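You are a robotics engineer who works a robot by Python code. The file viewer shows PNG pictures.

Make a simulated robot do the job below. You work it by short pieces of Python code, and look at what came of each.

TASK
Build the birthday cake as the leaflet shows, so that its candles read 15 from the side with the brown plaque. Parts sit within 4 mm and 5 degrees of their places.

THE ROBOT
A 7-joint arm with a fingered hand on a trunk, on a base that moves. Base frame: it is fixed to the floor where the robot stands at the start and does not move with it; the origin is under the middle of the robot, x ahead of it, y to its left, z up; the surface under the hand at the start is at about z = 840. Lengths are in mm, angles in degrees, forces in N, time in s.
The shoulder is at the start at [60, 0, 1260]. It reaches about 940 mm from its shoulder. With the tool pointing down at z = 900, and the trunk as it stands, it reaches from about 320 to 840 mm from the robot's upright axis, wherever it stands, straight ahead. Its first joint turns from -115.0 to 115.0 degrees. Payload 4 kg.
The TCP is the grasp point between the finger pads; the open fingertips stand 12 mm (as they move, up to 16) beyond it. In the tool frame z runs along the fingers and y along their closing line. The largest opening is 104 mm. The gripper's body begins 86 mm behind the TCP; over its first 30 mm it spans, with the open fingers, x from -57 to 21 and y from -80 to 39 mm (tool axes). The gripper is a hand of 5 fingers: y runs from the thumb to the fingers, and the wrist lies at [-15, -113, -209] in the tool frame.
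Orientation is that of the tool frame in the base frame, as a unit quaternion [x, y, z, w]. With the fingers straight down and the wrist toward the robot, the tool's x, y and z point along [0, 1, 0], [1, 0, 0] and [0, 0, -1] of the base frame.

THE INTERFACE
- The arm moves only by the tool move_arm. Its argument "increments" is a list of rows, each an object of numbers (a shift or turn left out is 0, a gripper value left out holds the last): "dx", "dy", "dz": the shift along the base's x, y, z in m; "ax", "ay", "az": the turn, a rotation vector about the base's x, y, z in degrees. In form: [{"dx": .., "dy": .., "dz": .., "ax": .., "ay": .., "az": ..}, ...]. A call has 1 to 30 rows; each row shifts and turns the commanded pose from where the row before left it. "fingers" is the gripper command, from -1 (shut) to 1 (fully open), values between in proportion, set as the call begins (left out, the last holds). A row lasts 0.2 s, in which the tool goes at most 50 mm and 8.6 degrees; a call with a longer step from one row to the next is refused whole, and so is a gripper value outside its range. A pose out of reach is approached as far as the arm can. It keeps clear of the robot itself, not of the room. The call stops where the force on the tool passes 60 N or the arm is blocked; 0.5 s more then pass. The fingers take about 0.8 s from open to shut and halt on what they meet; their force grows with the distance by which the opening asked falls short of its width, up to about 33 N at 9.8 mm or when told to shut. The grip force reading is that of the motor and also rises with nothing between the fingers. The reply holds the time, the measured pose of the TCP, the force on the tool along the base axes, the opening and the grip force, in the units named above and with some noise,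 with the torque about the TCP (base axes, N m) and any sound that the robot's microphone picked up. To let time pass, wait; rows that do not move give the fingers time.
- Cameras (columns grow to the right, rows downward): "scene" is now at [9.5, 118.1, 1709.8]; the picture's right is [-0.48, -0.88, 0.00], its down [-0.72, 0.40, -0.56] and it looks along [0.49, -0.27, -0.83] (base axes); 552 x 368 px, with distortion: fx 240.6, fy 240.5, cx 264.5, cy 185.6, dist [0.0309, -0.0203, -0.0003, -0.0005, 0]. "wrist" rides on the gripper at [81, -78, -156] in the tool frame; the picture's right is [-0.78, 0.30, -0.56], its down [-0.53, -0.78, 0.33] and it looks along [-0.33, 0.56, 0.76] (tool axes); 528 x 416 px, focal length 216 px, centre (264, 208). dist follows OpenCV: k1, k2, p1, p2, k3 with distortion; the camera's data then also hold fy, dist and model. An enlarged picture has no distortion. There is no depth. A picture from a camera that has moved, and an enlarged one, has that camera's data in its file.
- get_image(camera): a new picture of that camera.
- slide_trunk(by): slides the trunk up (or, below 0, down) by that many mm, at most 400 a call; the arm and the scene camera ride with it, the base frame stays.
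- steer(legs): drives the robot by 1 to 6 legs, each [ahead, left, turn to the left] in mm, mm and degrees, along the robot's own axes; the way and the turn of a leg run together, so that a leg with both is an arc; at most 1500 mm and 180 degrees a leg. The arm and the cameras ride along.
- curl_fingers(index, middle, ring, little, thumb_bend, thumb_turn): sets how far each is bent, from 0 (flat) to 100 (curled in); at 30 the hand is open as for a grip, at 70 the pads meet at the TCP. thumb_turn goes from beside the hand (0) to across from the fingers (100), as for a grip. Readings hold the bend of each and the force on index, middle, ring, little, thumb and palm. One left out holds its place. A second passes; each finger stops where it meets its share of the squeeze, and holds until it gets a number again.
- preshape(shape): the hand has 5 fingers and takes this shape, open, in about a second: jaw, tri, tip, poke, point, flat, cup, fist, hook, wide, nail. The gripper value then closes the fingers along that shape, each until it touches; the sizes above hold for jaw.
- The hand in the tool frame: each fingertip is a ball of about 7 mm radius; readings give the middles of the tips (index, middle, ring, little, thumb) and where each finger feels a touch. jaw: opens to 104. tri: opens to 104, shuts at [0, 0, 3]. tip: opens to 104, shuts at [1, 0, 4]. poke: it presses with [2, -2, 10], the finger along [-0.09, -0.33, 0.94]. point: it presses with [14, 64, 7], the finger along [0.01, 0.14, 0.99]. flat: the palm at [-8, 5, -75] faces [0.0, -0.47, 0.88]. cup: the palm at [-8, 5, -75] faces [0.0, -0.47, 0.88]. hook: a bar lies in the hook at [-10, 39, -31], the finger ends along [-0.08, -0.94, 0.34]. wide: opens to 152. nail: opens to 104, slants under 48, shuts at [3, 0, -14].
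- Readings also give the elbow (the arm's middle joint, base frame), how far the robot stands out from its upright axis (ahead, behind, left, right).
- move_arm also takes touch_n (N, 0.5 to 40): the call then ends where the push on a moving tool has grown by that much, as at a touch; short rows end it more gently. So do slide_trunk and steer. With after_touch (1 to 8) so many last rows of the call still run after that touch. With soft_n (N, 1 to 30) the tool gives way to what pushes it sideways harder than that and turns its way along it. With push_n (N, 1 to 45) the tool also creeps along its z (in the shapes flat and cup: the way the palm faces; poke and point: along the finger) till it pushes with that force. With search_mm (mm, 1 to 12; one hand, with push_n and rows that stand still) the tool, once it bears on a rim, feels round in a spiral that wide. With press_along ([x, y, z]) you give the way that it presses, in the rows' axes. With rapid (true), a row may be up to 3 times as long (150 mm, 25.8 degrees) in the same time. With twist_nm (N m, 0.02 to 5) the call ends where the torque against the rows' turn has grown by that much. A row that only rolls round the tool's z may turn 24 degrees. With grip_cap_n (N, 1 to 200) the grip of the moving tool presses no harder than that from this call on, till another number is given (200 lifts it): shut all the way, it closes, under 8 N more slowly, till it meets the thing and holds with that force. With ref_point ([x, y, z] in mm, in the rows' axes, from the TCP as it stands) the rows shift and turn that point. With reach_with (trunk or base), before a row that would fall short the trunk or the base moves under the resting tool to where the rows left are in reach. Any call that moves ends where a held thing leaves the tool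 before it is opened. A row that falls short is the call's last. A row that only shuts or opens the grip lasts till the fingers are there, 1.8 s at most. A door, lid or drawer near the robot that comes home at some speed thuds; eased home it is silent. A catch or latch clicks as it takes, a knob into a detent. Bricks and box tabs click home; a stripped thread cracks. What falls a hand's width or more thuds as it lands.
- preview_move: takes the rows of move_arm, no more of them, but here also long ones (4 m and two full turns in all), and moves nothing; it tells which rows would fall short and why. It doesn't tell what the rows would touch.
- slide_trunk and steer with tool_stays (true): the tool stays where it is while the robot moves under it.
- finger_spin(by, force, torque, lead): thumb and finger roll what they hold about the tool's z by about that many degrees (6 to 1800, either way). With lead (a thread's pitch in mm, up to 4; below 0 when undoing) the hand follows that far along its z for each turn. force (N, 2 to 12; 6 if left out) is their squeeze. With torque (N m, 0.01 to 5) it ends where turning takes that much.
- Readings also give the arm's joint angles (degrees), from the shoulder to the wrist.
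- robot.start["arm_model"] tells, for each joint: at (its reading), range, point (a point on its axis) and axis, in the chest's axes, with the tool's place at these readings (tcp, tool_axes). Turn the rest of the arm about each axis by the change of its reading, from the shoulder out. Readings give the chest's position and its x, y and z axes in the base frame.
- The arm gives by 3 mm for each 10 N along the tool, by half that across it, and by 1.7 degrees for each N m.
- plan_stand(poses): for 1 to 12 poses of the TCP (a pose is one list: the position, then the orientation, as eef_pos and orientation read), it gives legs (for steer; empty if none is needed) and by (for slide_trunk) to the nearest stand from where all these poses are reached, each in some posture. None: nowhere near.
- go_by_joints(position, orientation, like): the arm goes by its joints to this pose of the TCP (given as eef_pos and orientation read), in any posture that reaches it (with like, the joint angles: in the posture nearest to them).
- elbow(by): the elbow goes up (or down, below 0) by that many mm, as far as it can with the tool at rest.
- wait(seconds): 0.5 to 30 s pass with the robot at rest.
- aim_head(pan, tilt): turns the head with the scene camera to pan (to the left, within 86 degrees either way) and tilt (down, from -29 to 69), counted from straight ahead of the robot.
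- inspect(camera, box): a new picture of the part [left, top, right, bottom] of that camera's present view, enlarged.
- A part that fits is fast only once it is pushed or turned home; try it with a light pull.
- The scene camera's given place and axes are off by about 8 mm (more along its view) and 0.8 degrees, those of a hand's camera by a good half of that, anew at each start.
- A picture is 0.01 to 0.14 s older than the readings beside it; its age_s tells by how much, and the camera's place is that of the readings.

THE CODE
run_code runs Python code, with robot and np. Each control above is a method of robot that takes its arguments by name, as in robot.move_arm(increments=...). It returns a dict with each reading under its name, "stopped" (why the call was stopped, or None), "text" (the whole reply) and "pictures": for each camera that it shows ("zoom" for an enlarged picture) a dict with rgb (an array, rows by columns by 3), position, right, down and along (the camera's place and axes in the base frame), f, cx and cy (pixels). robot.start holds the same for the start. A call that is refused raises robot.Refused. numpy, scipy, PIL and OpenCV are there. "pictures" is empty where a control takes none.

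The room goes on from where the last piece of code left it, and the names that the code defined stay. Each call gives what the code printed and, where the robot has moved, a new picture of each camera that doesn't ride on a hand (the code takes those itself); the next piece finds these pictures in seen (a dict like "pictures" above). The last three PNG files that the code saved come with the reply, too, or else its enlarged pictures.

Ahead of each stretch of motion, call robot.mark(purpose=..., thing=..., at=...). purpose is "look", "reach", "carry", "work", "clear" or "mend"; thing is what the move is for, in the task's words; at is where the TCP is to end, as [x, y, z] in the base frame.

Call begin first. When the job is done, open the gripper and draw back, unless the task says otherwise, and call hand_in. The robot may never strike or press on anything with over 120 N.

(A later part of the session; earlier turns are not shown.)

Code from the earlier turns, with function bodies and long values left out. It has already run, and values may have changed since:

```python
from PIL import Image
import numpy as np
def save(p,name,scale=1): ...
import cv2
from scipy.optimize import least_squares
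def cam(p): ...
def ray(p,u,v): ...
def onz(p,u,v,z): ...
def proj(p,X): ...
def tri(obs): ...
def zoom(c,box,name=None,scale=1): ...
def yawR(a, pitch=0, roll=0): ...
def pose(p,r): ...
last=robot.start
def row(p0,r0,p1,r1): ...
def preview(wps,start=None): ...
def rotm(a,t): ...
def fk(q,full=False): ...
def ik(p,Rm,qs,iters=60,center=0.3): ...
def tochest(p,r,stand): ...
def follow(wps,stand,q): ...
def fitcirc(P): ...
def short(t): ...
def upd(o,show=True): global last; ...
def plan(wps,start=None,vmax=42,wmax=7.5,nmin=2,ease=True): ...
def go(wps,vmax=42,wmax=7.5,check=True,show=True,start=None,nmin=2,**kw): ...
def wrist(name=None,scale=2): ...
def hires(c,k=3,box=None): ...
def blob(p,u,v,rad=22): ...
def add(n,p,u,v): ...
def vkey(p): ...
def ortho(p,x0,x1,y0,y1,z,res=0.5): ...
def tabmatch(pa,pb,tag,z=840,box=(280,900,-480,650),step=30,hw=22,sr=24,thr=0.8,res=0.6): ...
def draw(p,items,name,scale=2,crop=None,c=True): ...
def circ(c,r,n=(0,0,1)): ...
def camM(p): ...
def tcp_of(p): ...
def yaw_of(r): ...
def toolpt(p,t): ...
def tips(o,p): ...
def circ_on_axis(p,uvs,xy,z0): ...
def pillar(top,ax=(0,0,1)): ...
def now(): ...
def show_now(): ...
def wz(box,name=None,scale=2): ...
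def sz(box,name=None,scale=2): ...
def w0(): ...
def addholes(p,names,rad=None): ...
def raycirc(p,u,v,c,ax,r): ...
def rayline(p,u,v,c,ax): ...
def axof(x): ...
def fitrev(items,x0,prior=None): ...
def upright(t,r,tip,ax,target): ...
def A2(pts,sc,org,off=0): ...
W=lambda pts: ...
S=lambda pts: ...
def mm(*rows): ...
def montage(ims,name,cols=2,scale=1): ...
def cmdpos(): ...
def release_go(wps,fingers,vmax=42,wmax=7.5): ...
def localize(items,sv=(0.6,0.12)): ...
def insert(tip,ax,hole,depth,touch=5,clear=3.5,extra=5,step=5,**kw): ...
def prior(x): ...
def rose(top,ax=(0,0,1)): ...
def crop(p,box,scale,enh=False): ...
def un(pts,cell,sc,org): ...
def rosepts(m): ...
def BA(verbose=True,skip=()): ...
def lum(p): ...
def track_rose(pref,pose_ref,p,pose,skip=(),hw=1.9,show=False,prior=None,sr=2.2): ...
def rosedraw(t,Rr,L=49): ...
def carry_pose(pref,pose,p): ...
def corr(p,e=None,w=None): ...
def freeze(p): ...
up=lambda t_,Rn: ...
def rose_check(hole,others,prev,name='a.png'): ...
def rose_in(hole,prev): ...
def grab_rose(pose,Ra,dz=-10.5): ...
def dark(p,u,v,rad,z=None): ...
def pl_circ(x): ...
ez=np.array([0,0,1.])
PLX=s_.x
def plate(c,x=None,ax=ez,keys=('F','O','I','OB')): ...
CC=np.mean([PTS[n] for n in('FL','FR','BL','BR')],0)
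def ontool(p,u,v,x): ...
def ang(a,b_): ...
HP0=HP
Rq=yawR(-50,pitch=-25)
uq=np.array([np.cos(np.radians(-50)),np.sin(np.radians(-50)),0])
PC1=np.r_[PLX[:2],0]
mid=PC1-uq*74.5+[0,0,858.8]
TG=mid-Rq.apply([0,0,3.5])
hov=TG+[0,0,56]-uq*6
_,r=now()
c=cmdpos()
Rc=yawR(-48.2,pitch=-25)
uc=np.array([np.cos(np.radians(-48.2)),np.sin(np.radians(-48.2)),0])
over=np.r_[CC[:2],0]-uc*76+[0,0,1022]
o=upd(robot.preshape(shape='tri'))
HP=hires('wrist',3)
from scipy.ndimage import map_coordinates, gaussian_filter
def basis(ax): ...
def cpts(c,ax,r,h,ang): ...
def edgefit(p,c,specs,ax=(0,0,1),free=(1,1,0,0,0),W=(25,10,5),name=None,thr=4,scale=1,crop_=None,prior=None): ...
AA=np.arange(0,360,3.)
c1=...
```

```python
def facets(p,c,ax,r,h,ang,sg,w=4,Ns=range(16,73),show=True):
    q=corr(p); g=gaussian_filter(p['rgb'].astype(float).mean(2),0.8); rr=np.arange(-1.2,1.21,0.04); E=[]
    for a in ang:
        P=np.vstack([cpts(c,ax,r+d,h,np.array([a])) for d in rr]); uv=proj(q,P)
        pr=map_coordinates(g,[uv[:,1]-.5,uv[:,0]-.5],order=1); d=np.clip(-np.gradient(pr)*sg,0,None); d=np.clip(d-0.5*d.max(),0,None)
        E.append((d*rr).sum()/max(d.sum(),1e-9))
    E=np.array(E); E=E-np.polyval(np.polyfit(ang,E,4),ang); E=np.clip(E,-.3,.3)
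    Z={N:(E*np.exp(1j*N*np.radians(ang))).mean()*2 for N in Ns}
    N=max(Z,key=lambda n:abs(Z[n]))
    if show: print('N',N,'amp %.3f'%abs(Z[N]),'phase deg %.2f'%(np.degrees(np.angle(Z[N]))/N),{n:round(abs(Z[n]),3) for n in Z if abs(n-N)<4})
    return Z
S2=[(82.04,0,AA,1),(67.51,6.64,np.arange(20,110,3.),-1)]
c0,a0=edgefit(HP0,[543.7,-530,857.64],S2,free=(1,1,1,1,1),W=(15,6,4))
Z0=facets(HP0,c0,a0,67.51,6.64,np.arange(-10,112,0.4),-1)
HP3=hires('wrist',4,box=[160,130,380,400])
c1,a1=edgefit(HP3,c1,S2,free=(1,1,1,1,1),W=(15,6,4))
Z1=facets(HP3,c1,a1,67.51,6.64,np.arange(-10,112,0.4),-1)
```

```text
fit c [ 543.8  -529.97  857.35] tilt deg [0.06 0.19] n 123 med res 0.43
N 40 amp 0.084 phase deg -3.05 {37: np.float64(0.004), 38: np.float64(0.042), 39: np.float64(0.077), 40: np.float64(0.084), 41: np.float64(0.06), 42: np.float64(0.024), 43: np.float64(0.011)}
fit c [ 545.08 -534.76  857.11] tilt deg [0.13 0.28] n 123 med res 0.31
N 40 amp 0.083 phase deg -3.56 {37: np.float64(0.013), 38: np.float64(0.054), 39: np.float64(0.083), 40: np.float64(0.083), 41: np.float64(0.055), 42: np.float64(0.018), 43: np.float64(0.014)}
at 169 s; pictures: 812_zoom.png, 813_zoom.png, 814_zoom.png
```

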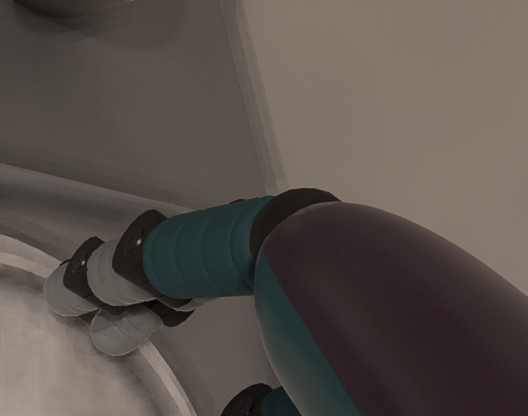

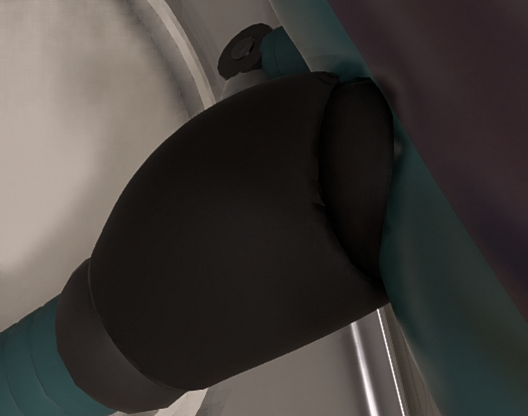

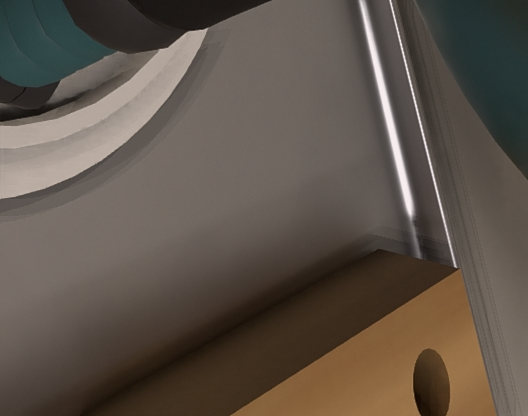

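```python
PC1=np.array([545.1,-534.7,0])
mid=PC1-uq*74.5+[0,0,858.8]
TG=mid-Rq.apply([0,0,3.5]); print(TG)
robot.mark(purpose='reach',thing='plate',at=[float(x) for x in TG])
_,r=now(); c=cmdpos()
w1=(c+TG)/2; w1[2]=900
o=go([(w1,yawR(-50,pitch=-12)),(TG+[0,0,22],Rq)],vmax=18,wmax=4.5,start=(c,r),fingers=-0.46)
print(o['fingertips']); show_now(); print(cmdpos())
HP=hires('wrist',3)
c2,a2=edgefit(HP,c1,[(82.04,0,AA,1)],free=(1,1,1,1,1),W=(15,6,4),name='a.png')
```

```text
[ 496.26 -476.5   861.97]
t 170.7 stop None pos [497.5, -476.7, 885.9] yaw -50.4 z-axis [ 0.28 -0.32 -0.91] F [0.9, 0.0, -0.3] T [-0.02, 0.01, -0.01] w 28.8 gf 0.0 ff [0.0, 0.0, 0.0, 0.0, 0.0, 0.1] q [ 59.  75.  14.  87.   2. -43. -16.]
[[9.2, 20.3, 4.0], [-9.4, 20.5, 4.1], [-24.8, -7.1, -55.9], [-37.0, -8.2, -61.9], [-0.3, -21.1, 2.5]]
now [ 496.63 -477.54  883.97] yaw -50.25 tilt [ 15.89 -18.42]
[ 496.59 -476.68  884.1 ]
fit c [ 549.71 -538.52  853.54] tilt deg [0.04 2.94] n 74 med res 0.29
at 171 s; pictures: scene, a.png
```

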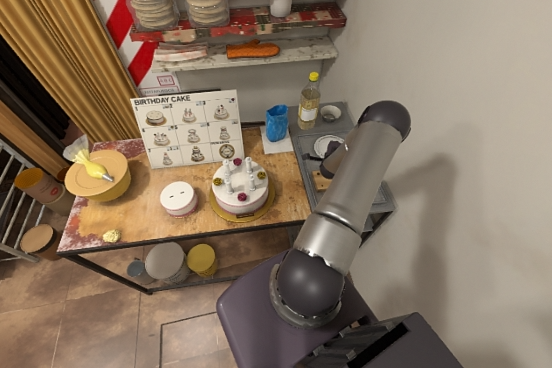

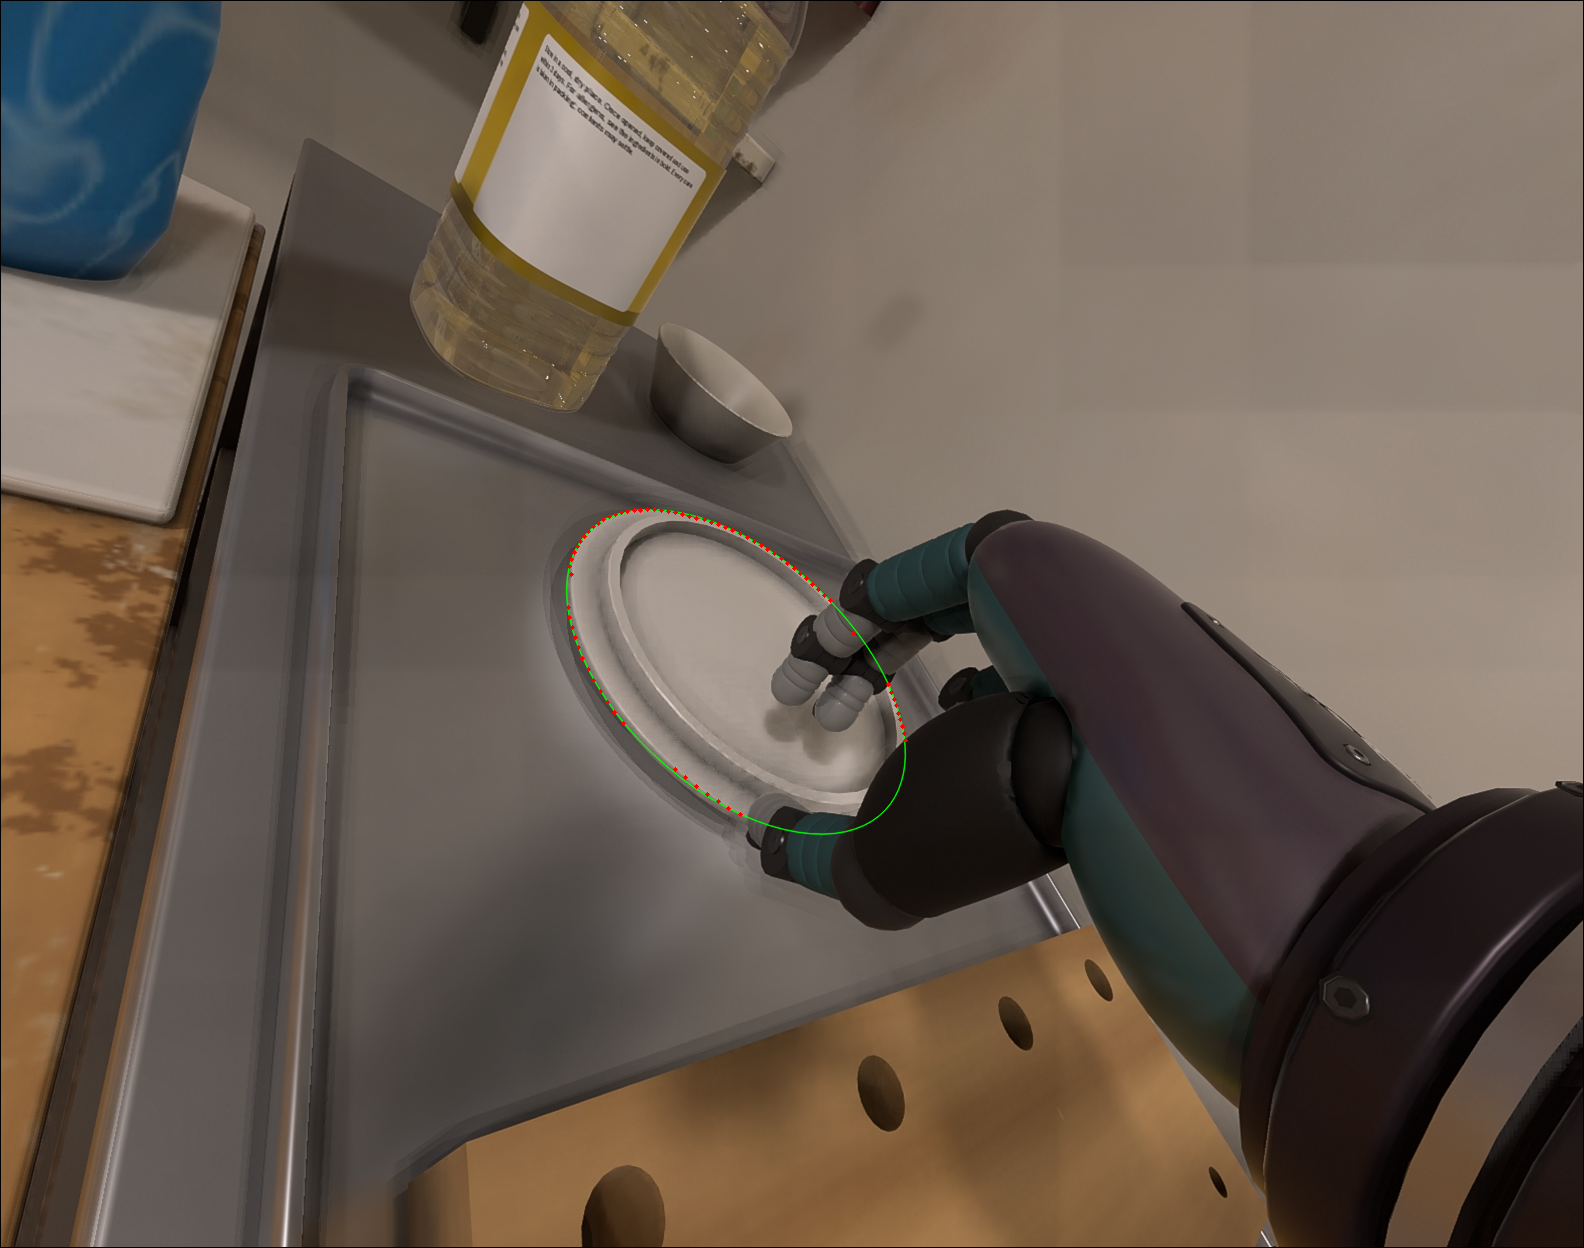

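```python
Z=hires('wrist',6,box=[175,155,315,295])
cc=np.array([545.1,-534.7,857.3])
draw(Z,plate(cc)+[(cpts(cc,ez,82.04,-2.9,np.arange(0,361,4.)),(0,200,255))]+tips(last,Z),'a.png',scale=1.6); save(Z,'b.png',1.6)
q=corr(Z); print(np.degrees(np.arctan2(*(q['position']-cc)[1::-1])))
```

```text
108.14136919471765
at 171 s; pictures: a.png, b.png
```

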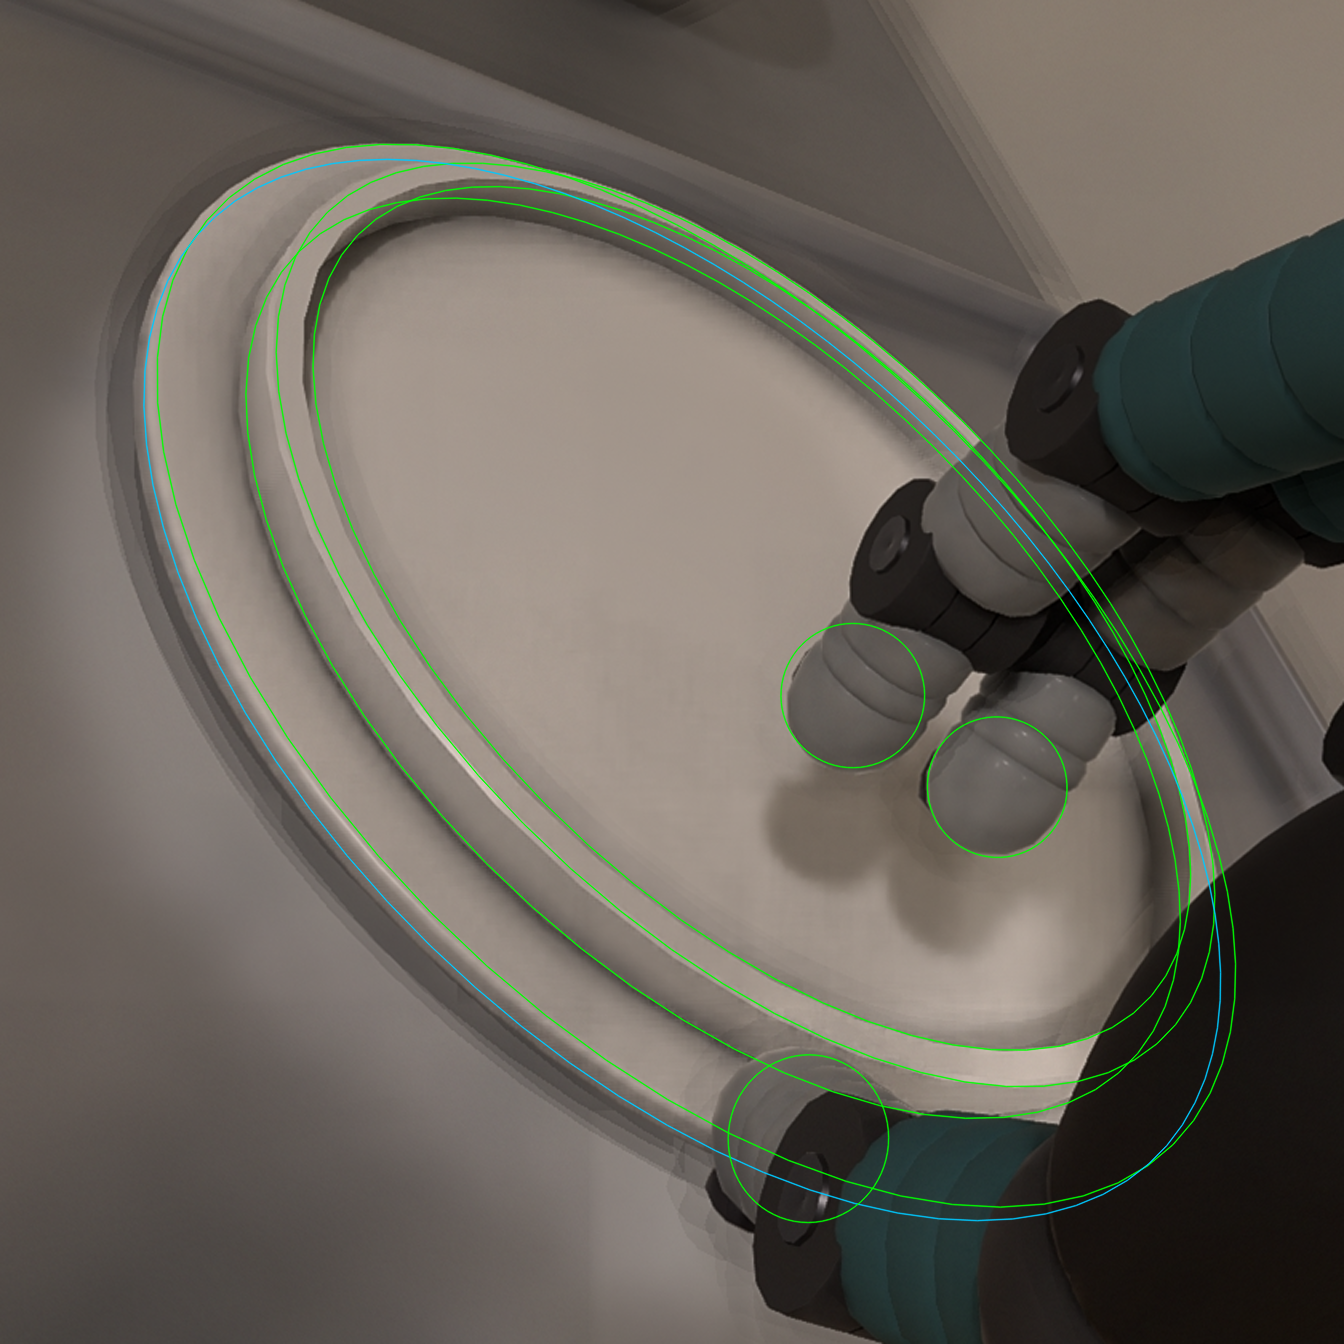

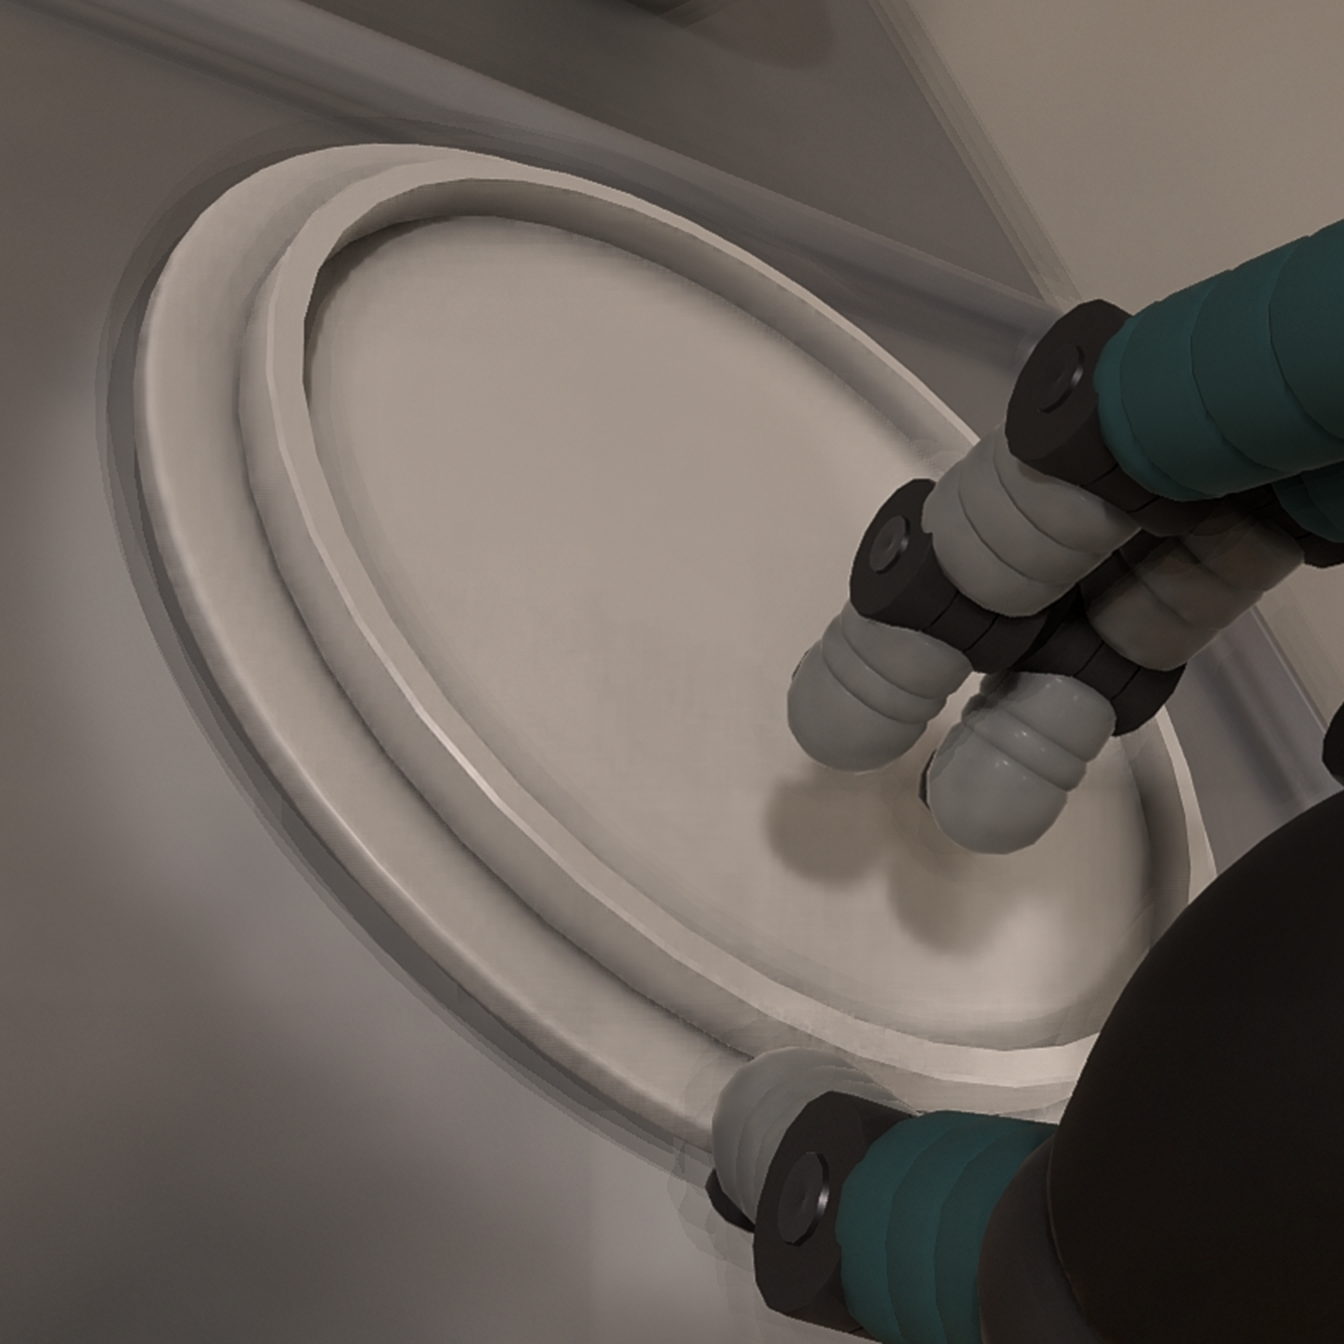

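```python
def plspecs(p,c,hid=()):
    q=corr(p); az=np.degrees(np.arctan2(*(q['position']-c)[1::-1])); A=lambda a,b:np.arange(a,b,2.)+az
    return [(67.51,6.64,A(100,275),-1),(82.04,0,A(228,272),1),(71.87,6.64,A(100,205),1),(71.87,0.01,A(-55,15),-1),(81.6,-3.6,A(-70,15),1)]
c2,a2=edgefit(Z,cc,plspecs(Z,cc),free=(1,1,1,0,0),W=(10,5,4),name='a.png',scale=1.6,thr=2)
c2b,a2b=edgefit(Z,c2,plspecs(Z,cc),free=(1,1,1,1,1),W=(5,4),thr=2)
t,r=now(); print('plate centre rel. TCP',(c2-t).round(2),'along u',(c2-t)@uq,'side',(c2-t)@np.cross(ez,uq))
```

```text
fit c [ 545.3  -532.69  858.38] tilt deg [0. 0.] n 195 med res 0.50
fit c [ 545.29 -532.68  858.39] tilt deg [ 0. -0.] n 195 med res 0.50
plate centre rel. TCP [ 48.67 -55.15 -25.59] along u 73.5278843276861 side 1.8321263751410701
at 171 s; pictures: a.png
```

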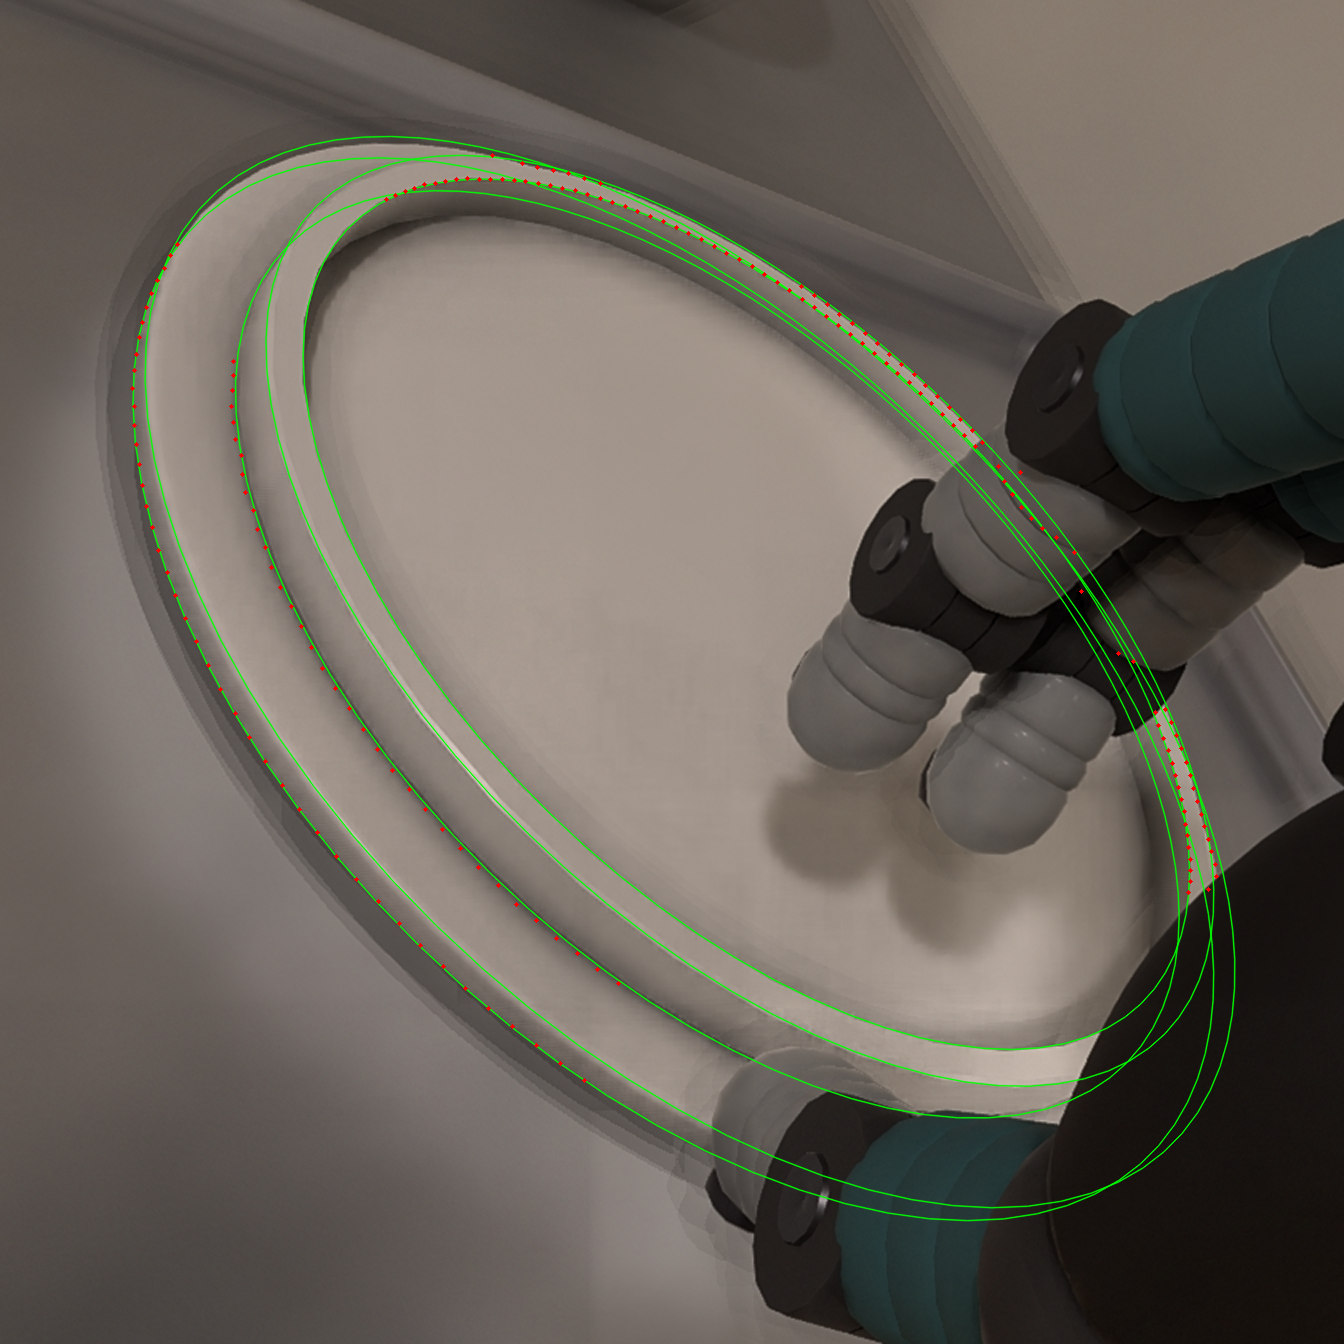

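```python
vq=np.cross(ez,uq)
d=-2.3*uq+1.5*vq
rows=mm(tuple(d*0.4+[0,0,-4]),tuple(d*0.4+[0,0,-4.5]),tuple(d*0.2+[0,0,-4.5]),(0,0,-4),(0,0,-2.5),(0,0,-1.5),(0,0,-1))
o=upd(robot.move_arm(increments=rows,touch_n=3))
t,r=now(); show_now()
Z=hires('wrist',6,box=[185,140,335,290]); Zg0=Z
c2,a2=edgefit(Z,c2,plspecs(Z,cc),free=(1,1,1,0,0),W=(20,10,5,4),name='a.png',scale=1.6,thr=2)
print('plate centre rel. TCP',(c2-t).round(2),'along u',(c2-t)@uq,'side',(c2-t)@vq)
```

```text
t 172.8 stop stopped in row 7: the force on the tool changed by as much as was asked; the commanded pose now lies on the row's line, as far along as the tool got pos [497.2, -472.6, 864.8] yaw -50.4 z-axis [ 0.28 -0.32 -0.91] F [0.1, 0.7, 3.1] T [0.03, -0.01, 0.0] w 27.0 gf 0.0 ff [0.1, 0.0, 0.0, 0.0, 2.7, 0.0] q [ 59.  78.  14.  85.   1. -44. -15.]
    touch [None, None, None, None, [4.3, -24.1, 11.8]]
now [ 494.52 -475.23  865.37] yaw -50.29 tilt [ 15.95 -18.41]
fit c [ 544.64 -533.38  859.51] tilt deg [0. 0.] n 181 med res 0.50
plate centre rel. TCP [ 50.11 -58.16  -5.86] along u 76.76336699687924 side 1.0076560537592028
at 173 s; pictures: scene, a.png
```

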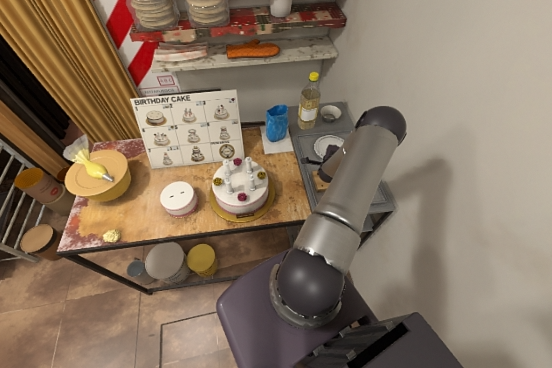

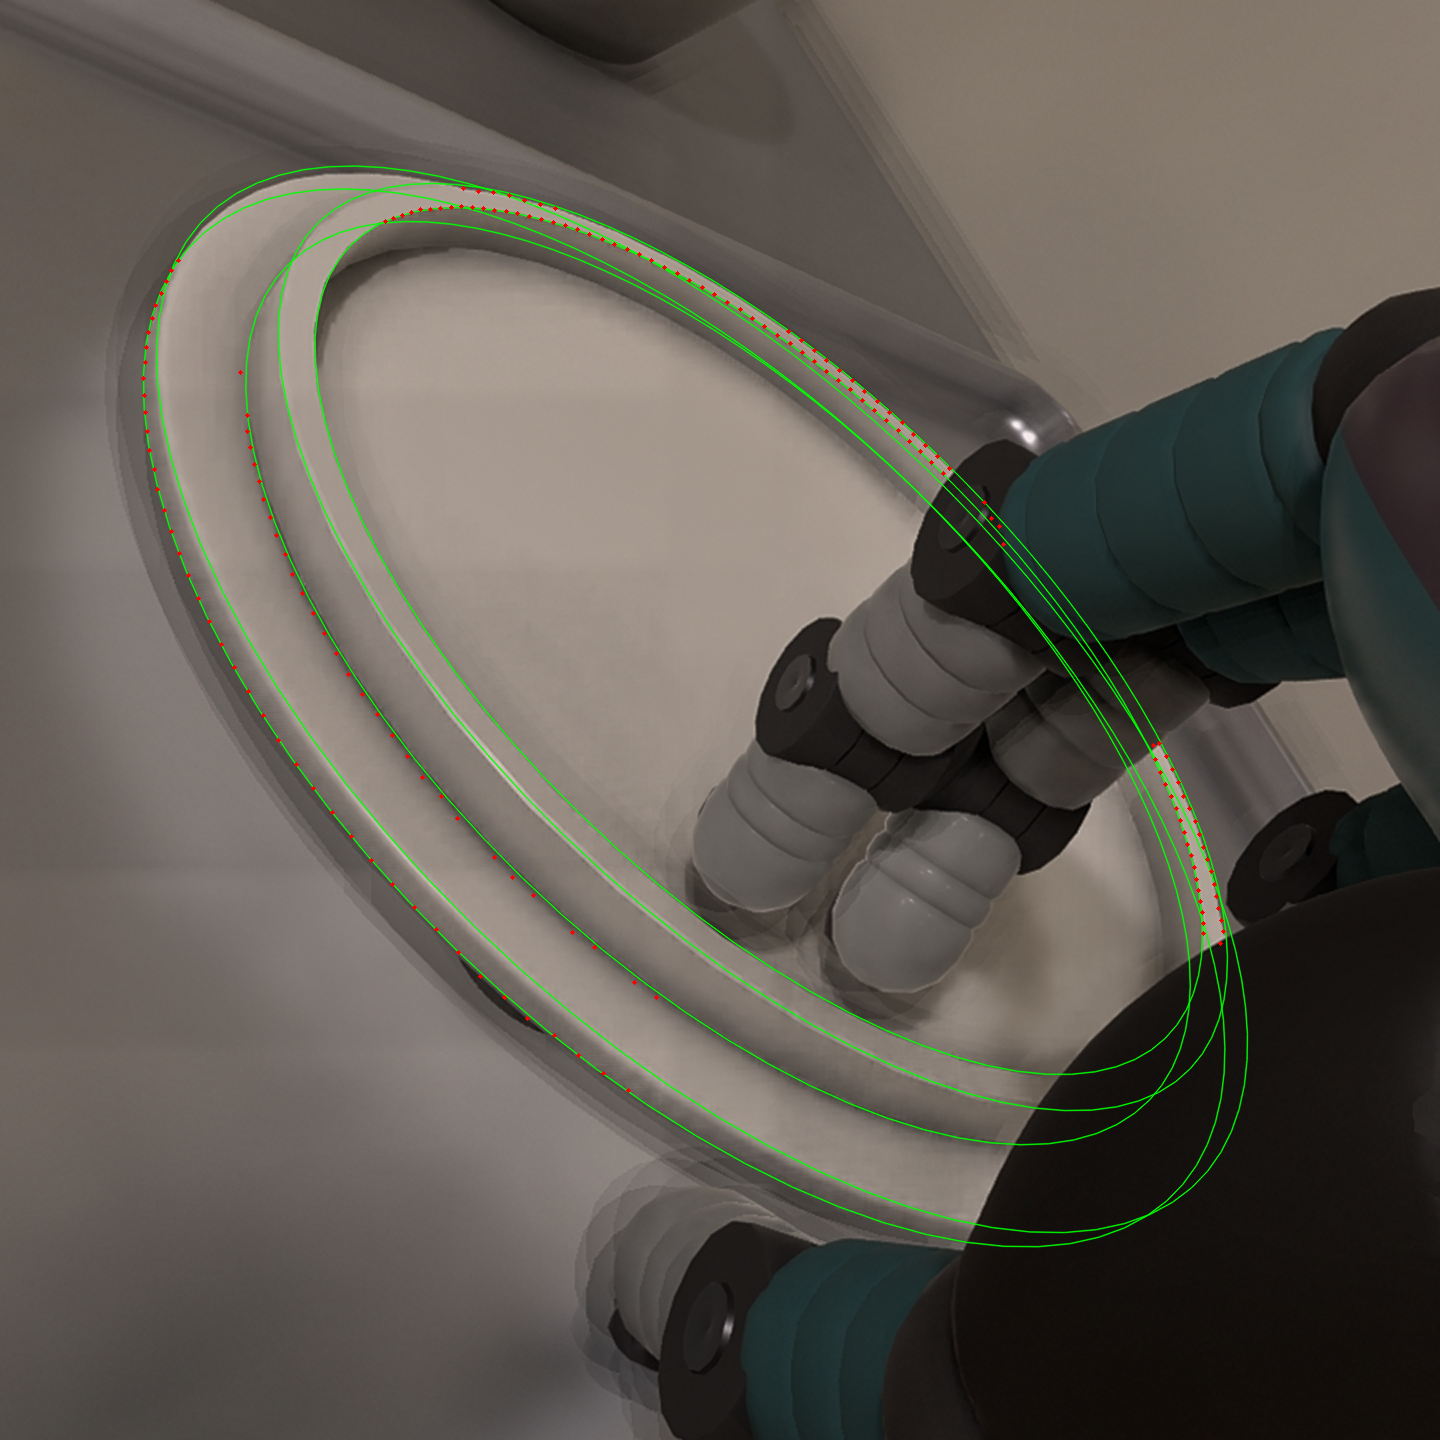

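```python
d=0.7*uq+0.6*vq
o=upd(robot.move_arm(increments=mm(tuple(d*0.5+[0,0,-0.4]),tuple(d*0.5+[0,0,-0.7]),(0,0,-0.6)),fingers=-0.61,grip_cap_n=26))
print(o['fingertips'])
o=upd(robot.move_arm(increments=[dict()],fingers=-0.9))
print(o['fingertips'],o['mean force'])
t,r=now(); show_now()
Z=hires('wrist',6,box=[185,140,335,290]); Zg1=Z
c2,a2=edgefit(Z,c2,plspecs(Z,cc),free=(1,1,1,1,1),W=(20,10,5,4),name='a.png',scale=1.6,thr=2)
print('plate centre rel. TCP',(c2-t).round(2),'along u',(c2-t)@uq,'side',(c2-t)@vq)
```

```text
t 174.5 stop None pos [498.2, -473.5, 863.3] yaw -50.2 z-axis [ 0.28 -0.32 -0.91] F [0.8, -0.1, 2.8] T [-0.07, 0.0, -0.02] w 16.8 gf 0.8 ff [0.1, 2.9, 0.0, 0.0, 0.0, 0.0] q [ 59.  78.  14.  85.   2. -44. -15.]
    touch [None, [-10.7, 14.2, 9.3], None, None, None]
[[9.4, 16.2, 4.0], [-8.5, 16.0, 3.7], [-25.0, -5.8, -61.4], [-35.5, -7.2, -67.5], [-1.0, -14.6, 1.7]]
t 175.8 stop None pos [496.8, -474.2, 864.7] yaw -50.3 z-axis [ 0.28 -0.32 -0.91] F [-1.0, -1.1, 5.1] T [-0.01, 0.01, -0.05] w 9.9 gf 21.7 ff [8.8, 8.2, 0.0, 0.1, 20.2, 0.1] q [ 59.  78.  14.  85.   1. -44. -15.]
    touch [[7.9, 3.0, 2.3], [-10.3, 5.2, 5.1], None, None, [-1.8, 2.5, 4.2]]
[[7.4, 7.2, 1.9], [-8.2, 8.4, 1.5], [-25.1, -6.9, -62.2], [-35.5, -7.2, -67.5], [0.3, 1.5, -1.4]] [-0.08, -0.22, 3.73]
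now [ 494.56 -475.64  865.21] yaw -50.28 tilt [ 15.95 -18.56]
fit c [ 531.15 -516.34  869.83] tilt deg [-6.72 -3.8 ] n 57 med res 0.93
plate centre rel. TCP [ 36.6  -40.71   4.62] along u 54.70788900113321 side 1.8700933327694518
at 176 s; pictures: scene, a.png
```

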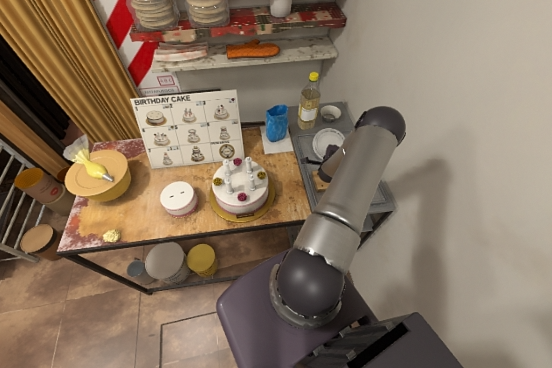

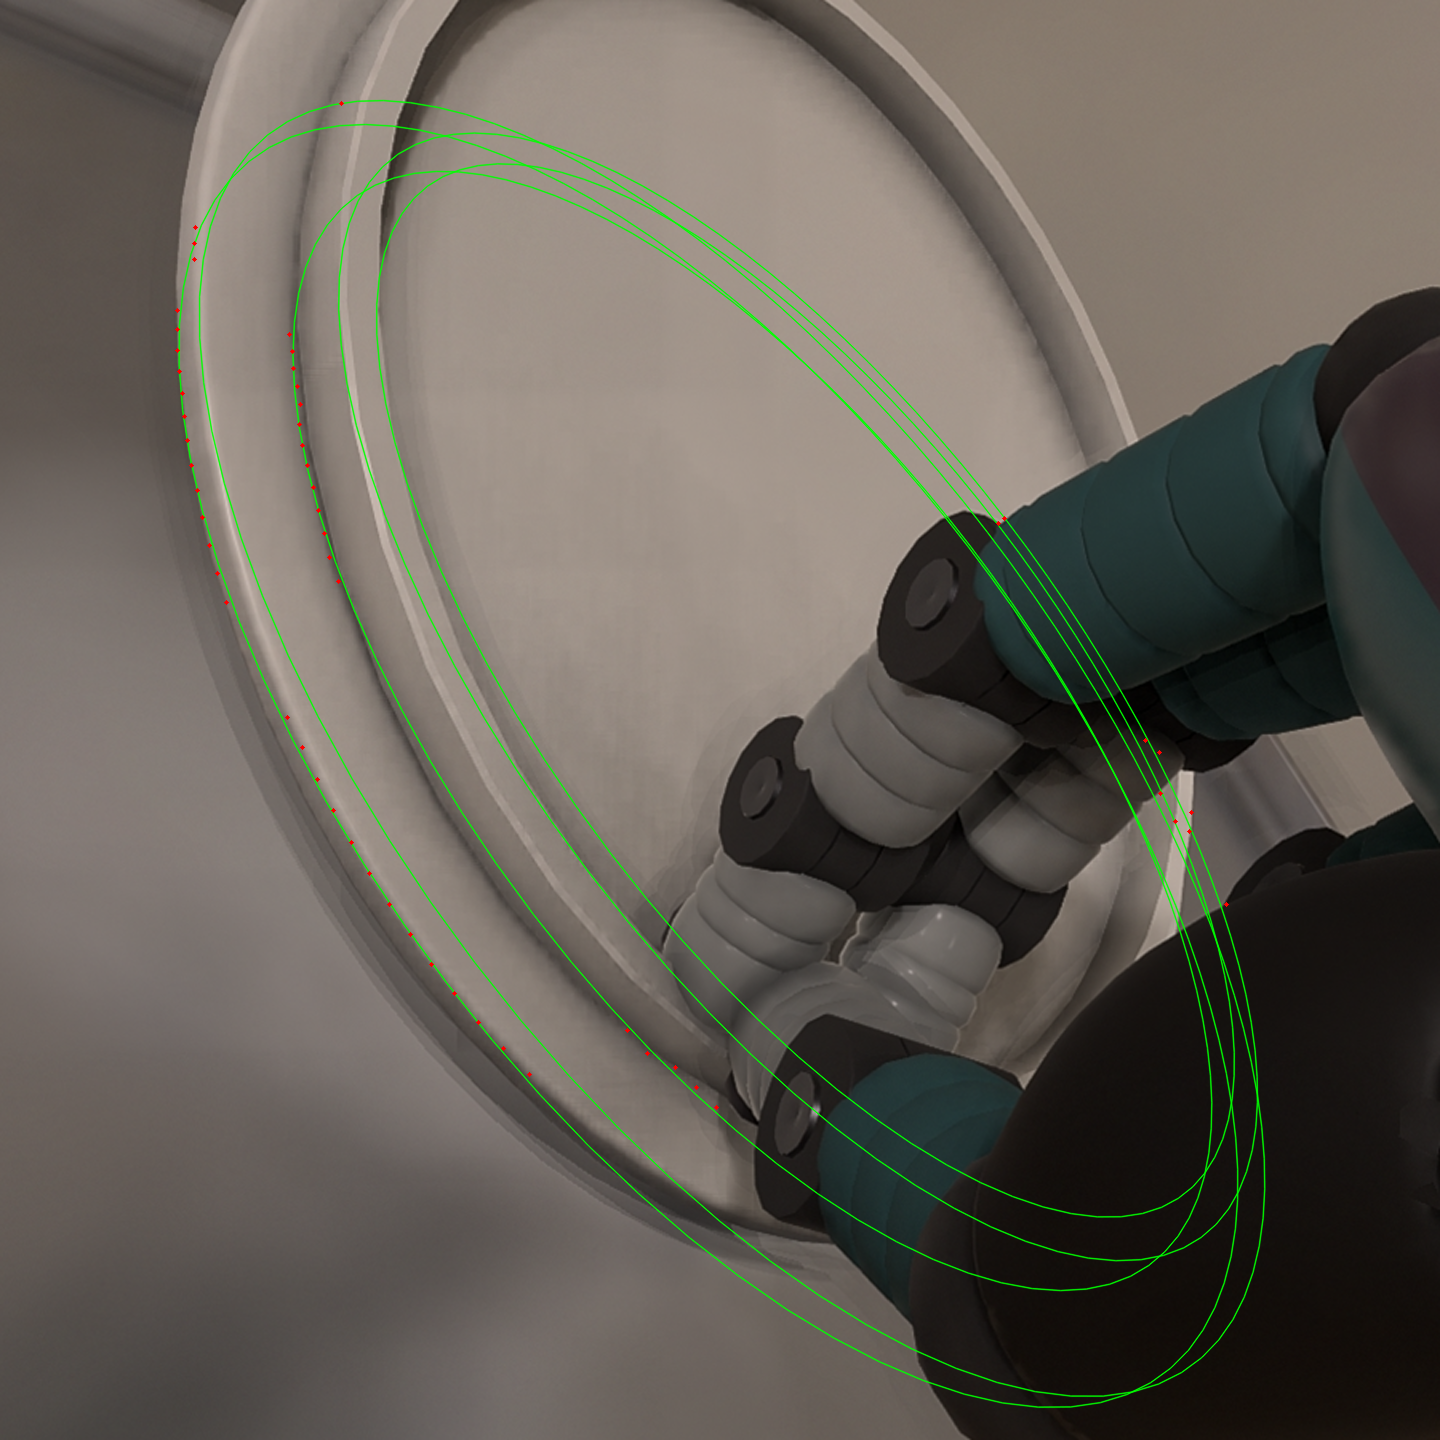

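```python
Z=hires('wrist',5,box=[180,100,340,300]); Zg1=Z; save(Z,'b.png',1.5)
best=None
for tl in (20,28,35):
    ax=ez*np.cos(np.radians(tl))-uq*np.sin(np.radians(tl)); e=uq*np.cos(np.radians(tl))+ez*np.sin(np.radians(tl))
    c_=t+r.apply([0,3,4])+e*69-ax*5
    sp=[(67.51,6.64,np.arange(240,390,2.),-1),(71.87,6.64,np.arange(240,310,2.),1),(81.6,-3.6,np.arange(50,125,2.),1),(71.87,0.01,np.arange(50,120,2.),-1)]
    c3,a3=edgefit(Z,c_,sp,ax=ax,free=(1,1,1,1,1),W=(60,40,20,10,5,4),name='a.png',scale=1.5,thr=2)
    print('tilt',np.degrees(np.arccos(a3[2])),'tool c',r.inv().apply(c3-t),'tool ax',r.inv().apply(a3))
s=sz([295,115,365,185],'c.png',2)
```

```text
fit c [ 510.91 -479.14  906.13] tilt deg [-13.    -1.63] n 69 med res 0.94
tilt 12.878033732505735 tool c [ 10.56  29.36 -31.32] tool ax [-0.18  0.31 -0.93]
fit c [ 504.22 -470.96  914.74] tilt deg [-7.13  0.8 ] n 58 med res 0.70
tilt 7.133861714743487 tool c [ 10.73  23.48 -43.62] tool ax [-0.08  0.34 -0.94]
fit c [ 507.54 -474.8   908.97] tilt deg [-11.48  -1.61] n 67 med res 0.87
tilt 11.439719953021646 tool c [ 10.78  25.6  -36.23] tool ax [-0.16  0.32 -0.93]
at 176 s; pictures: b.png, a.png, c.png
```

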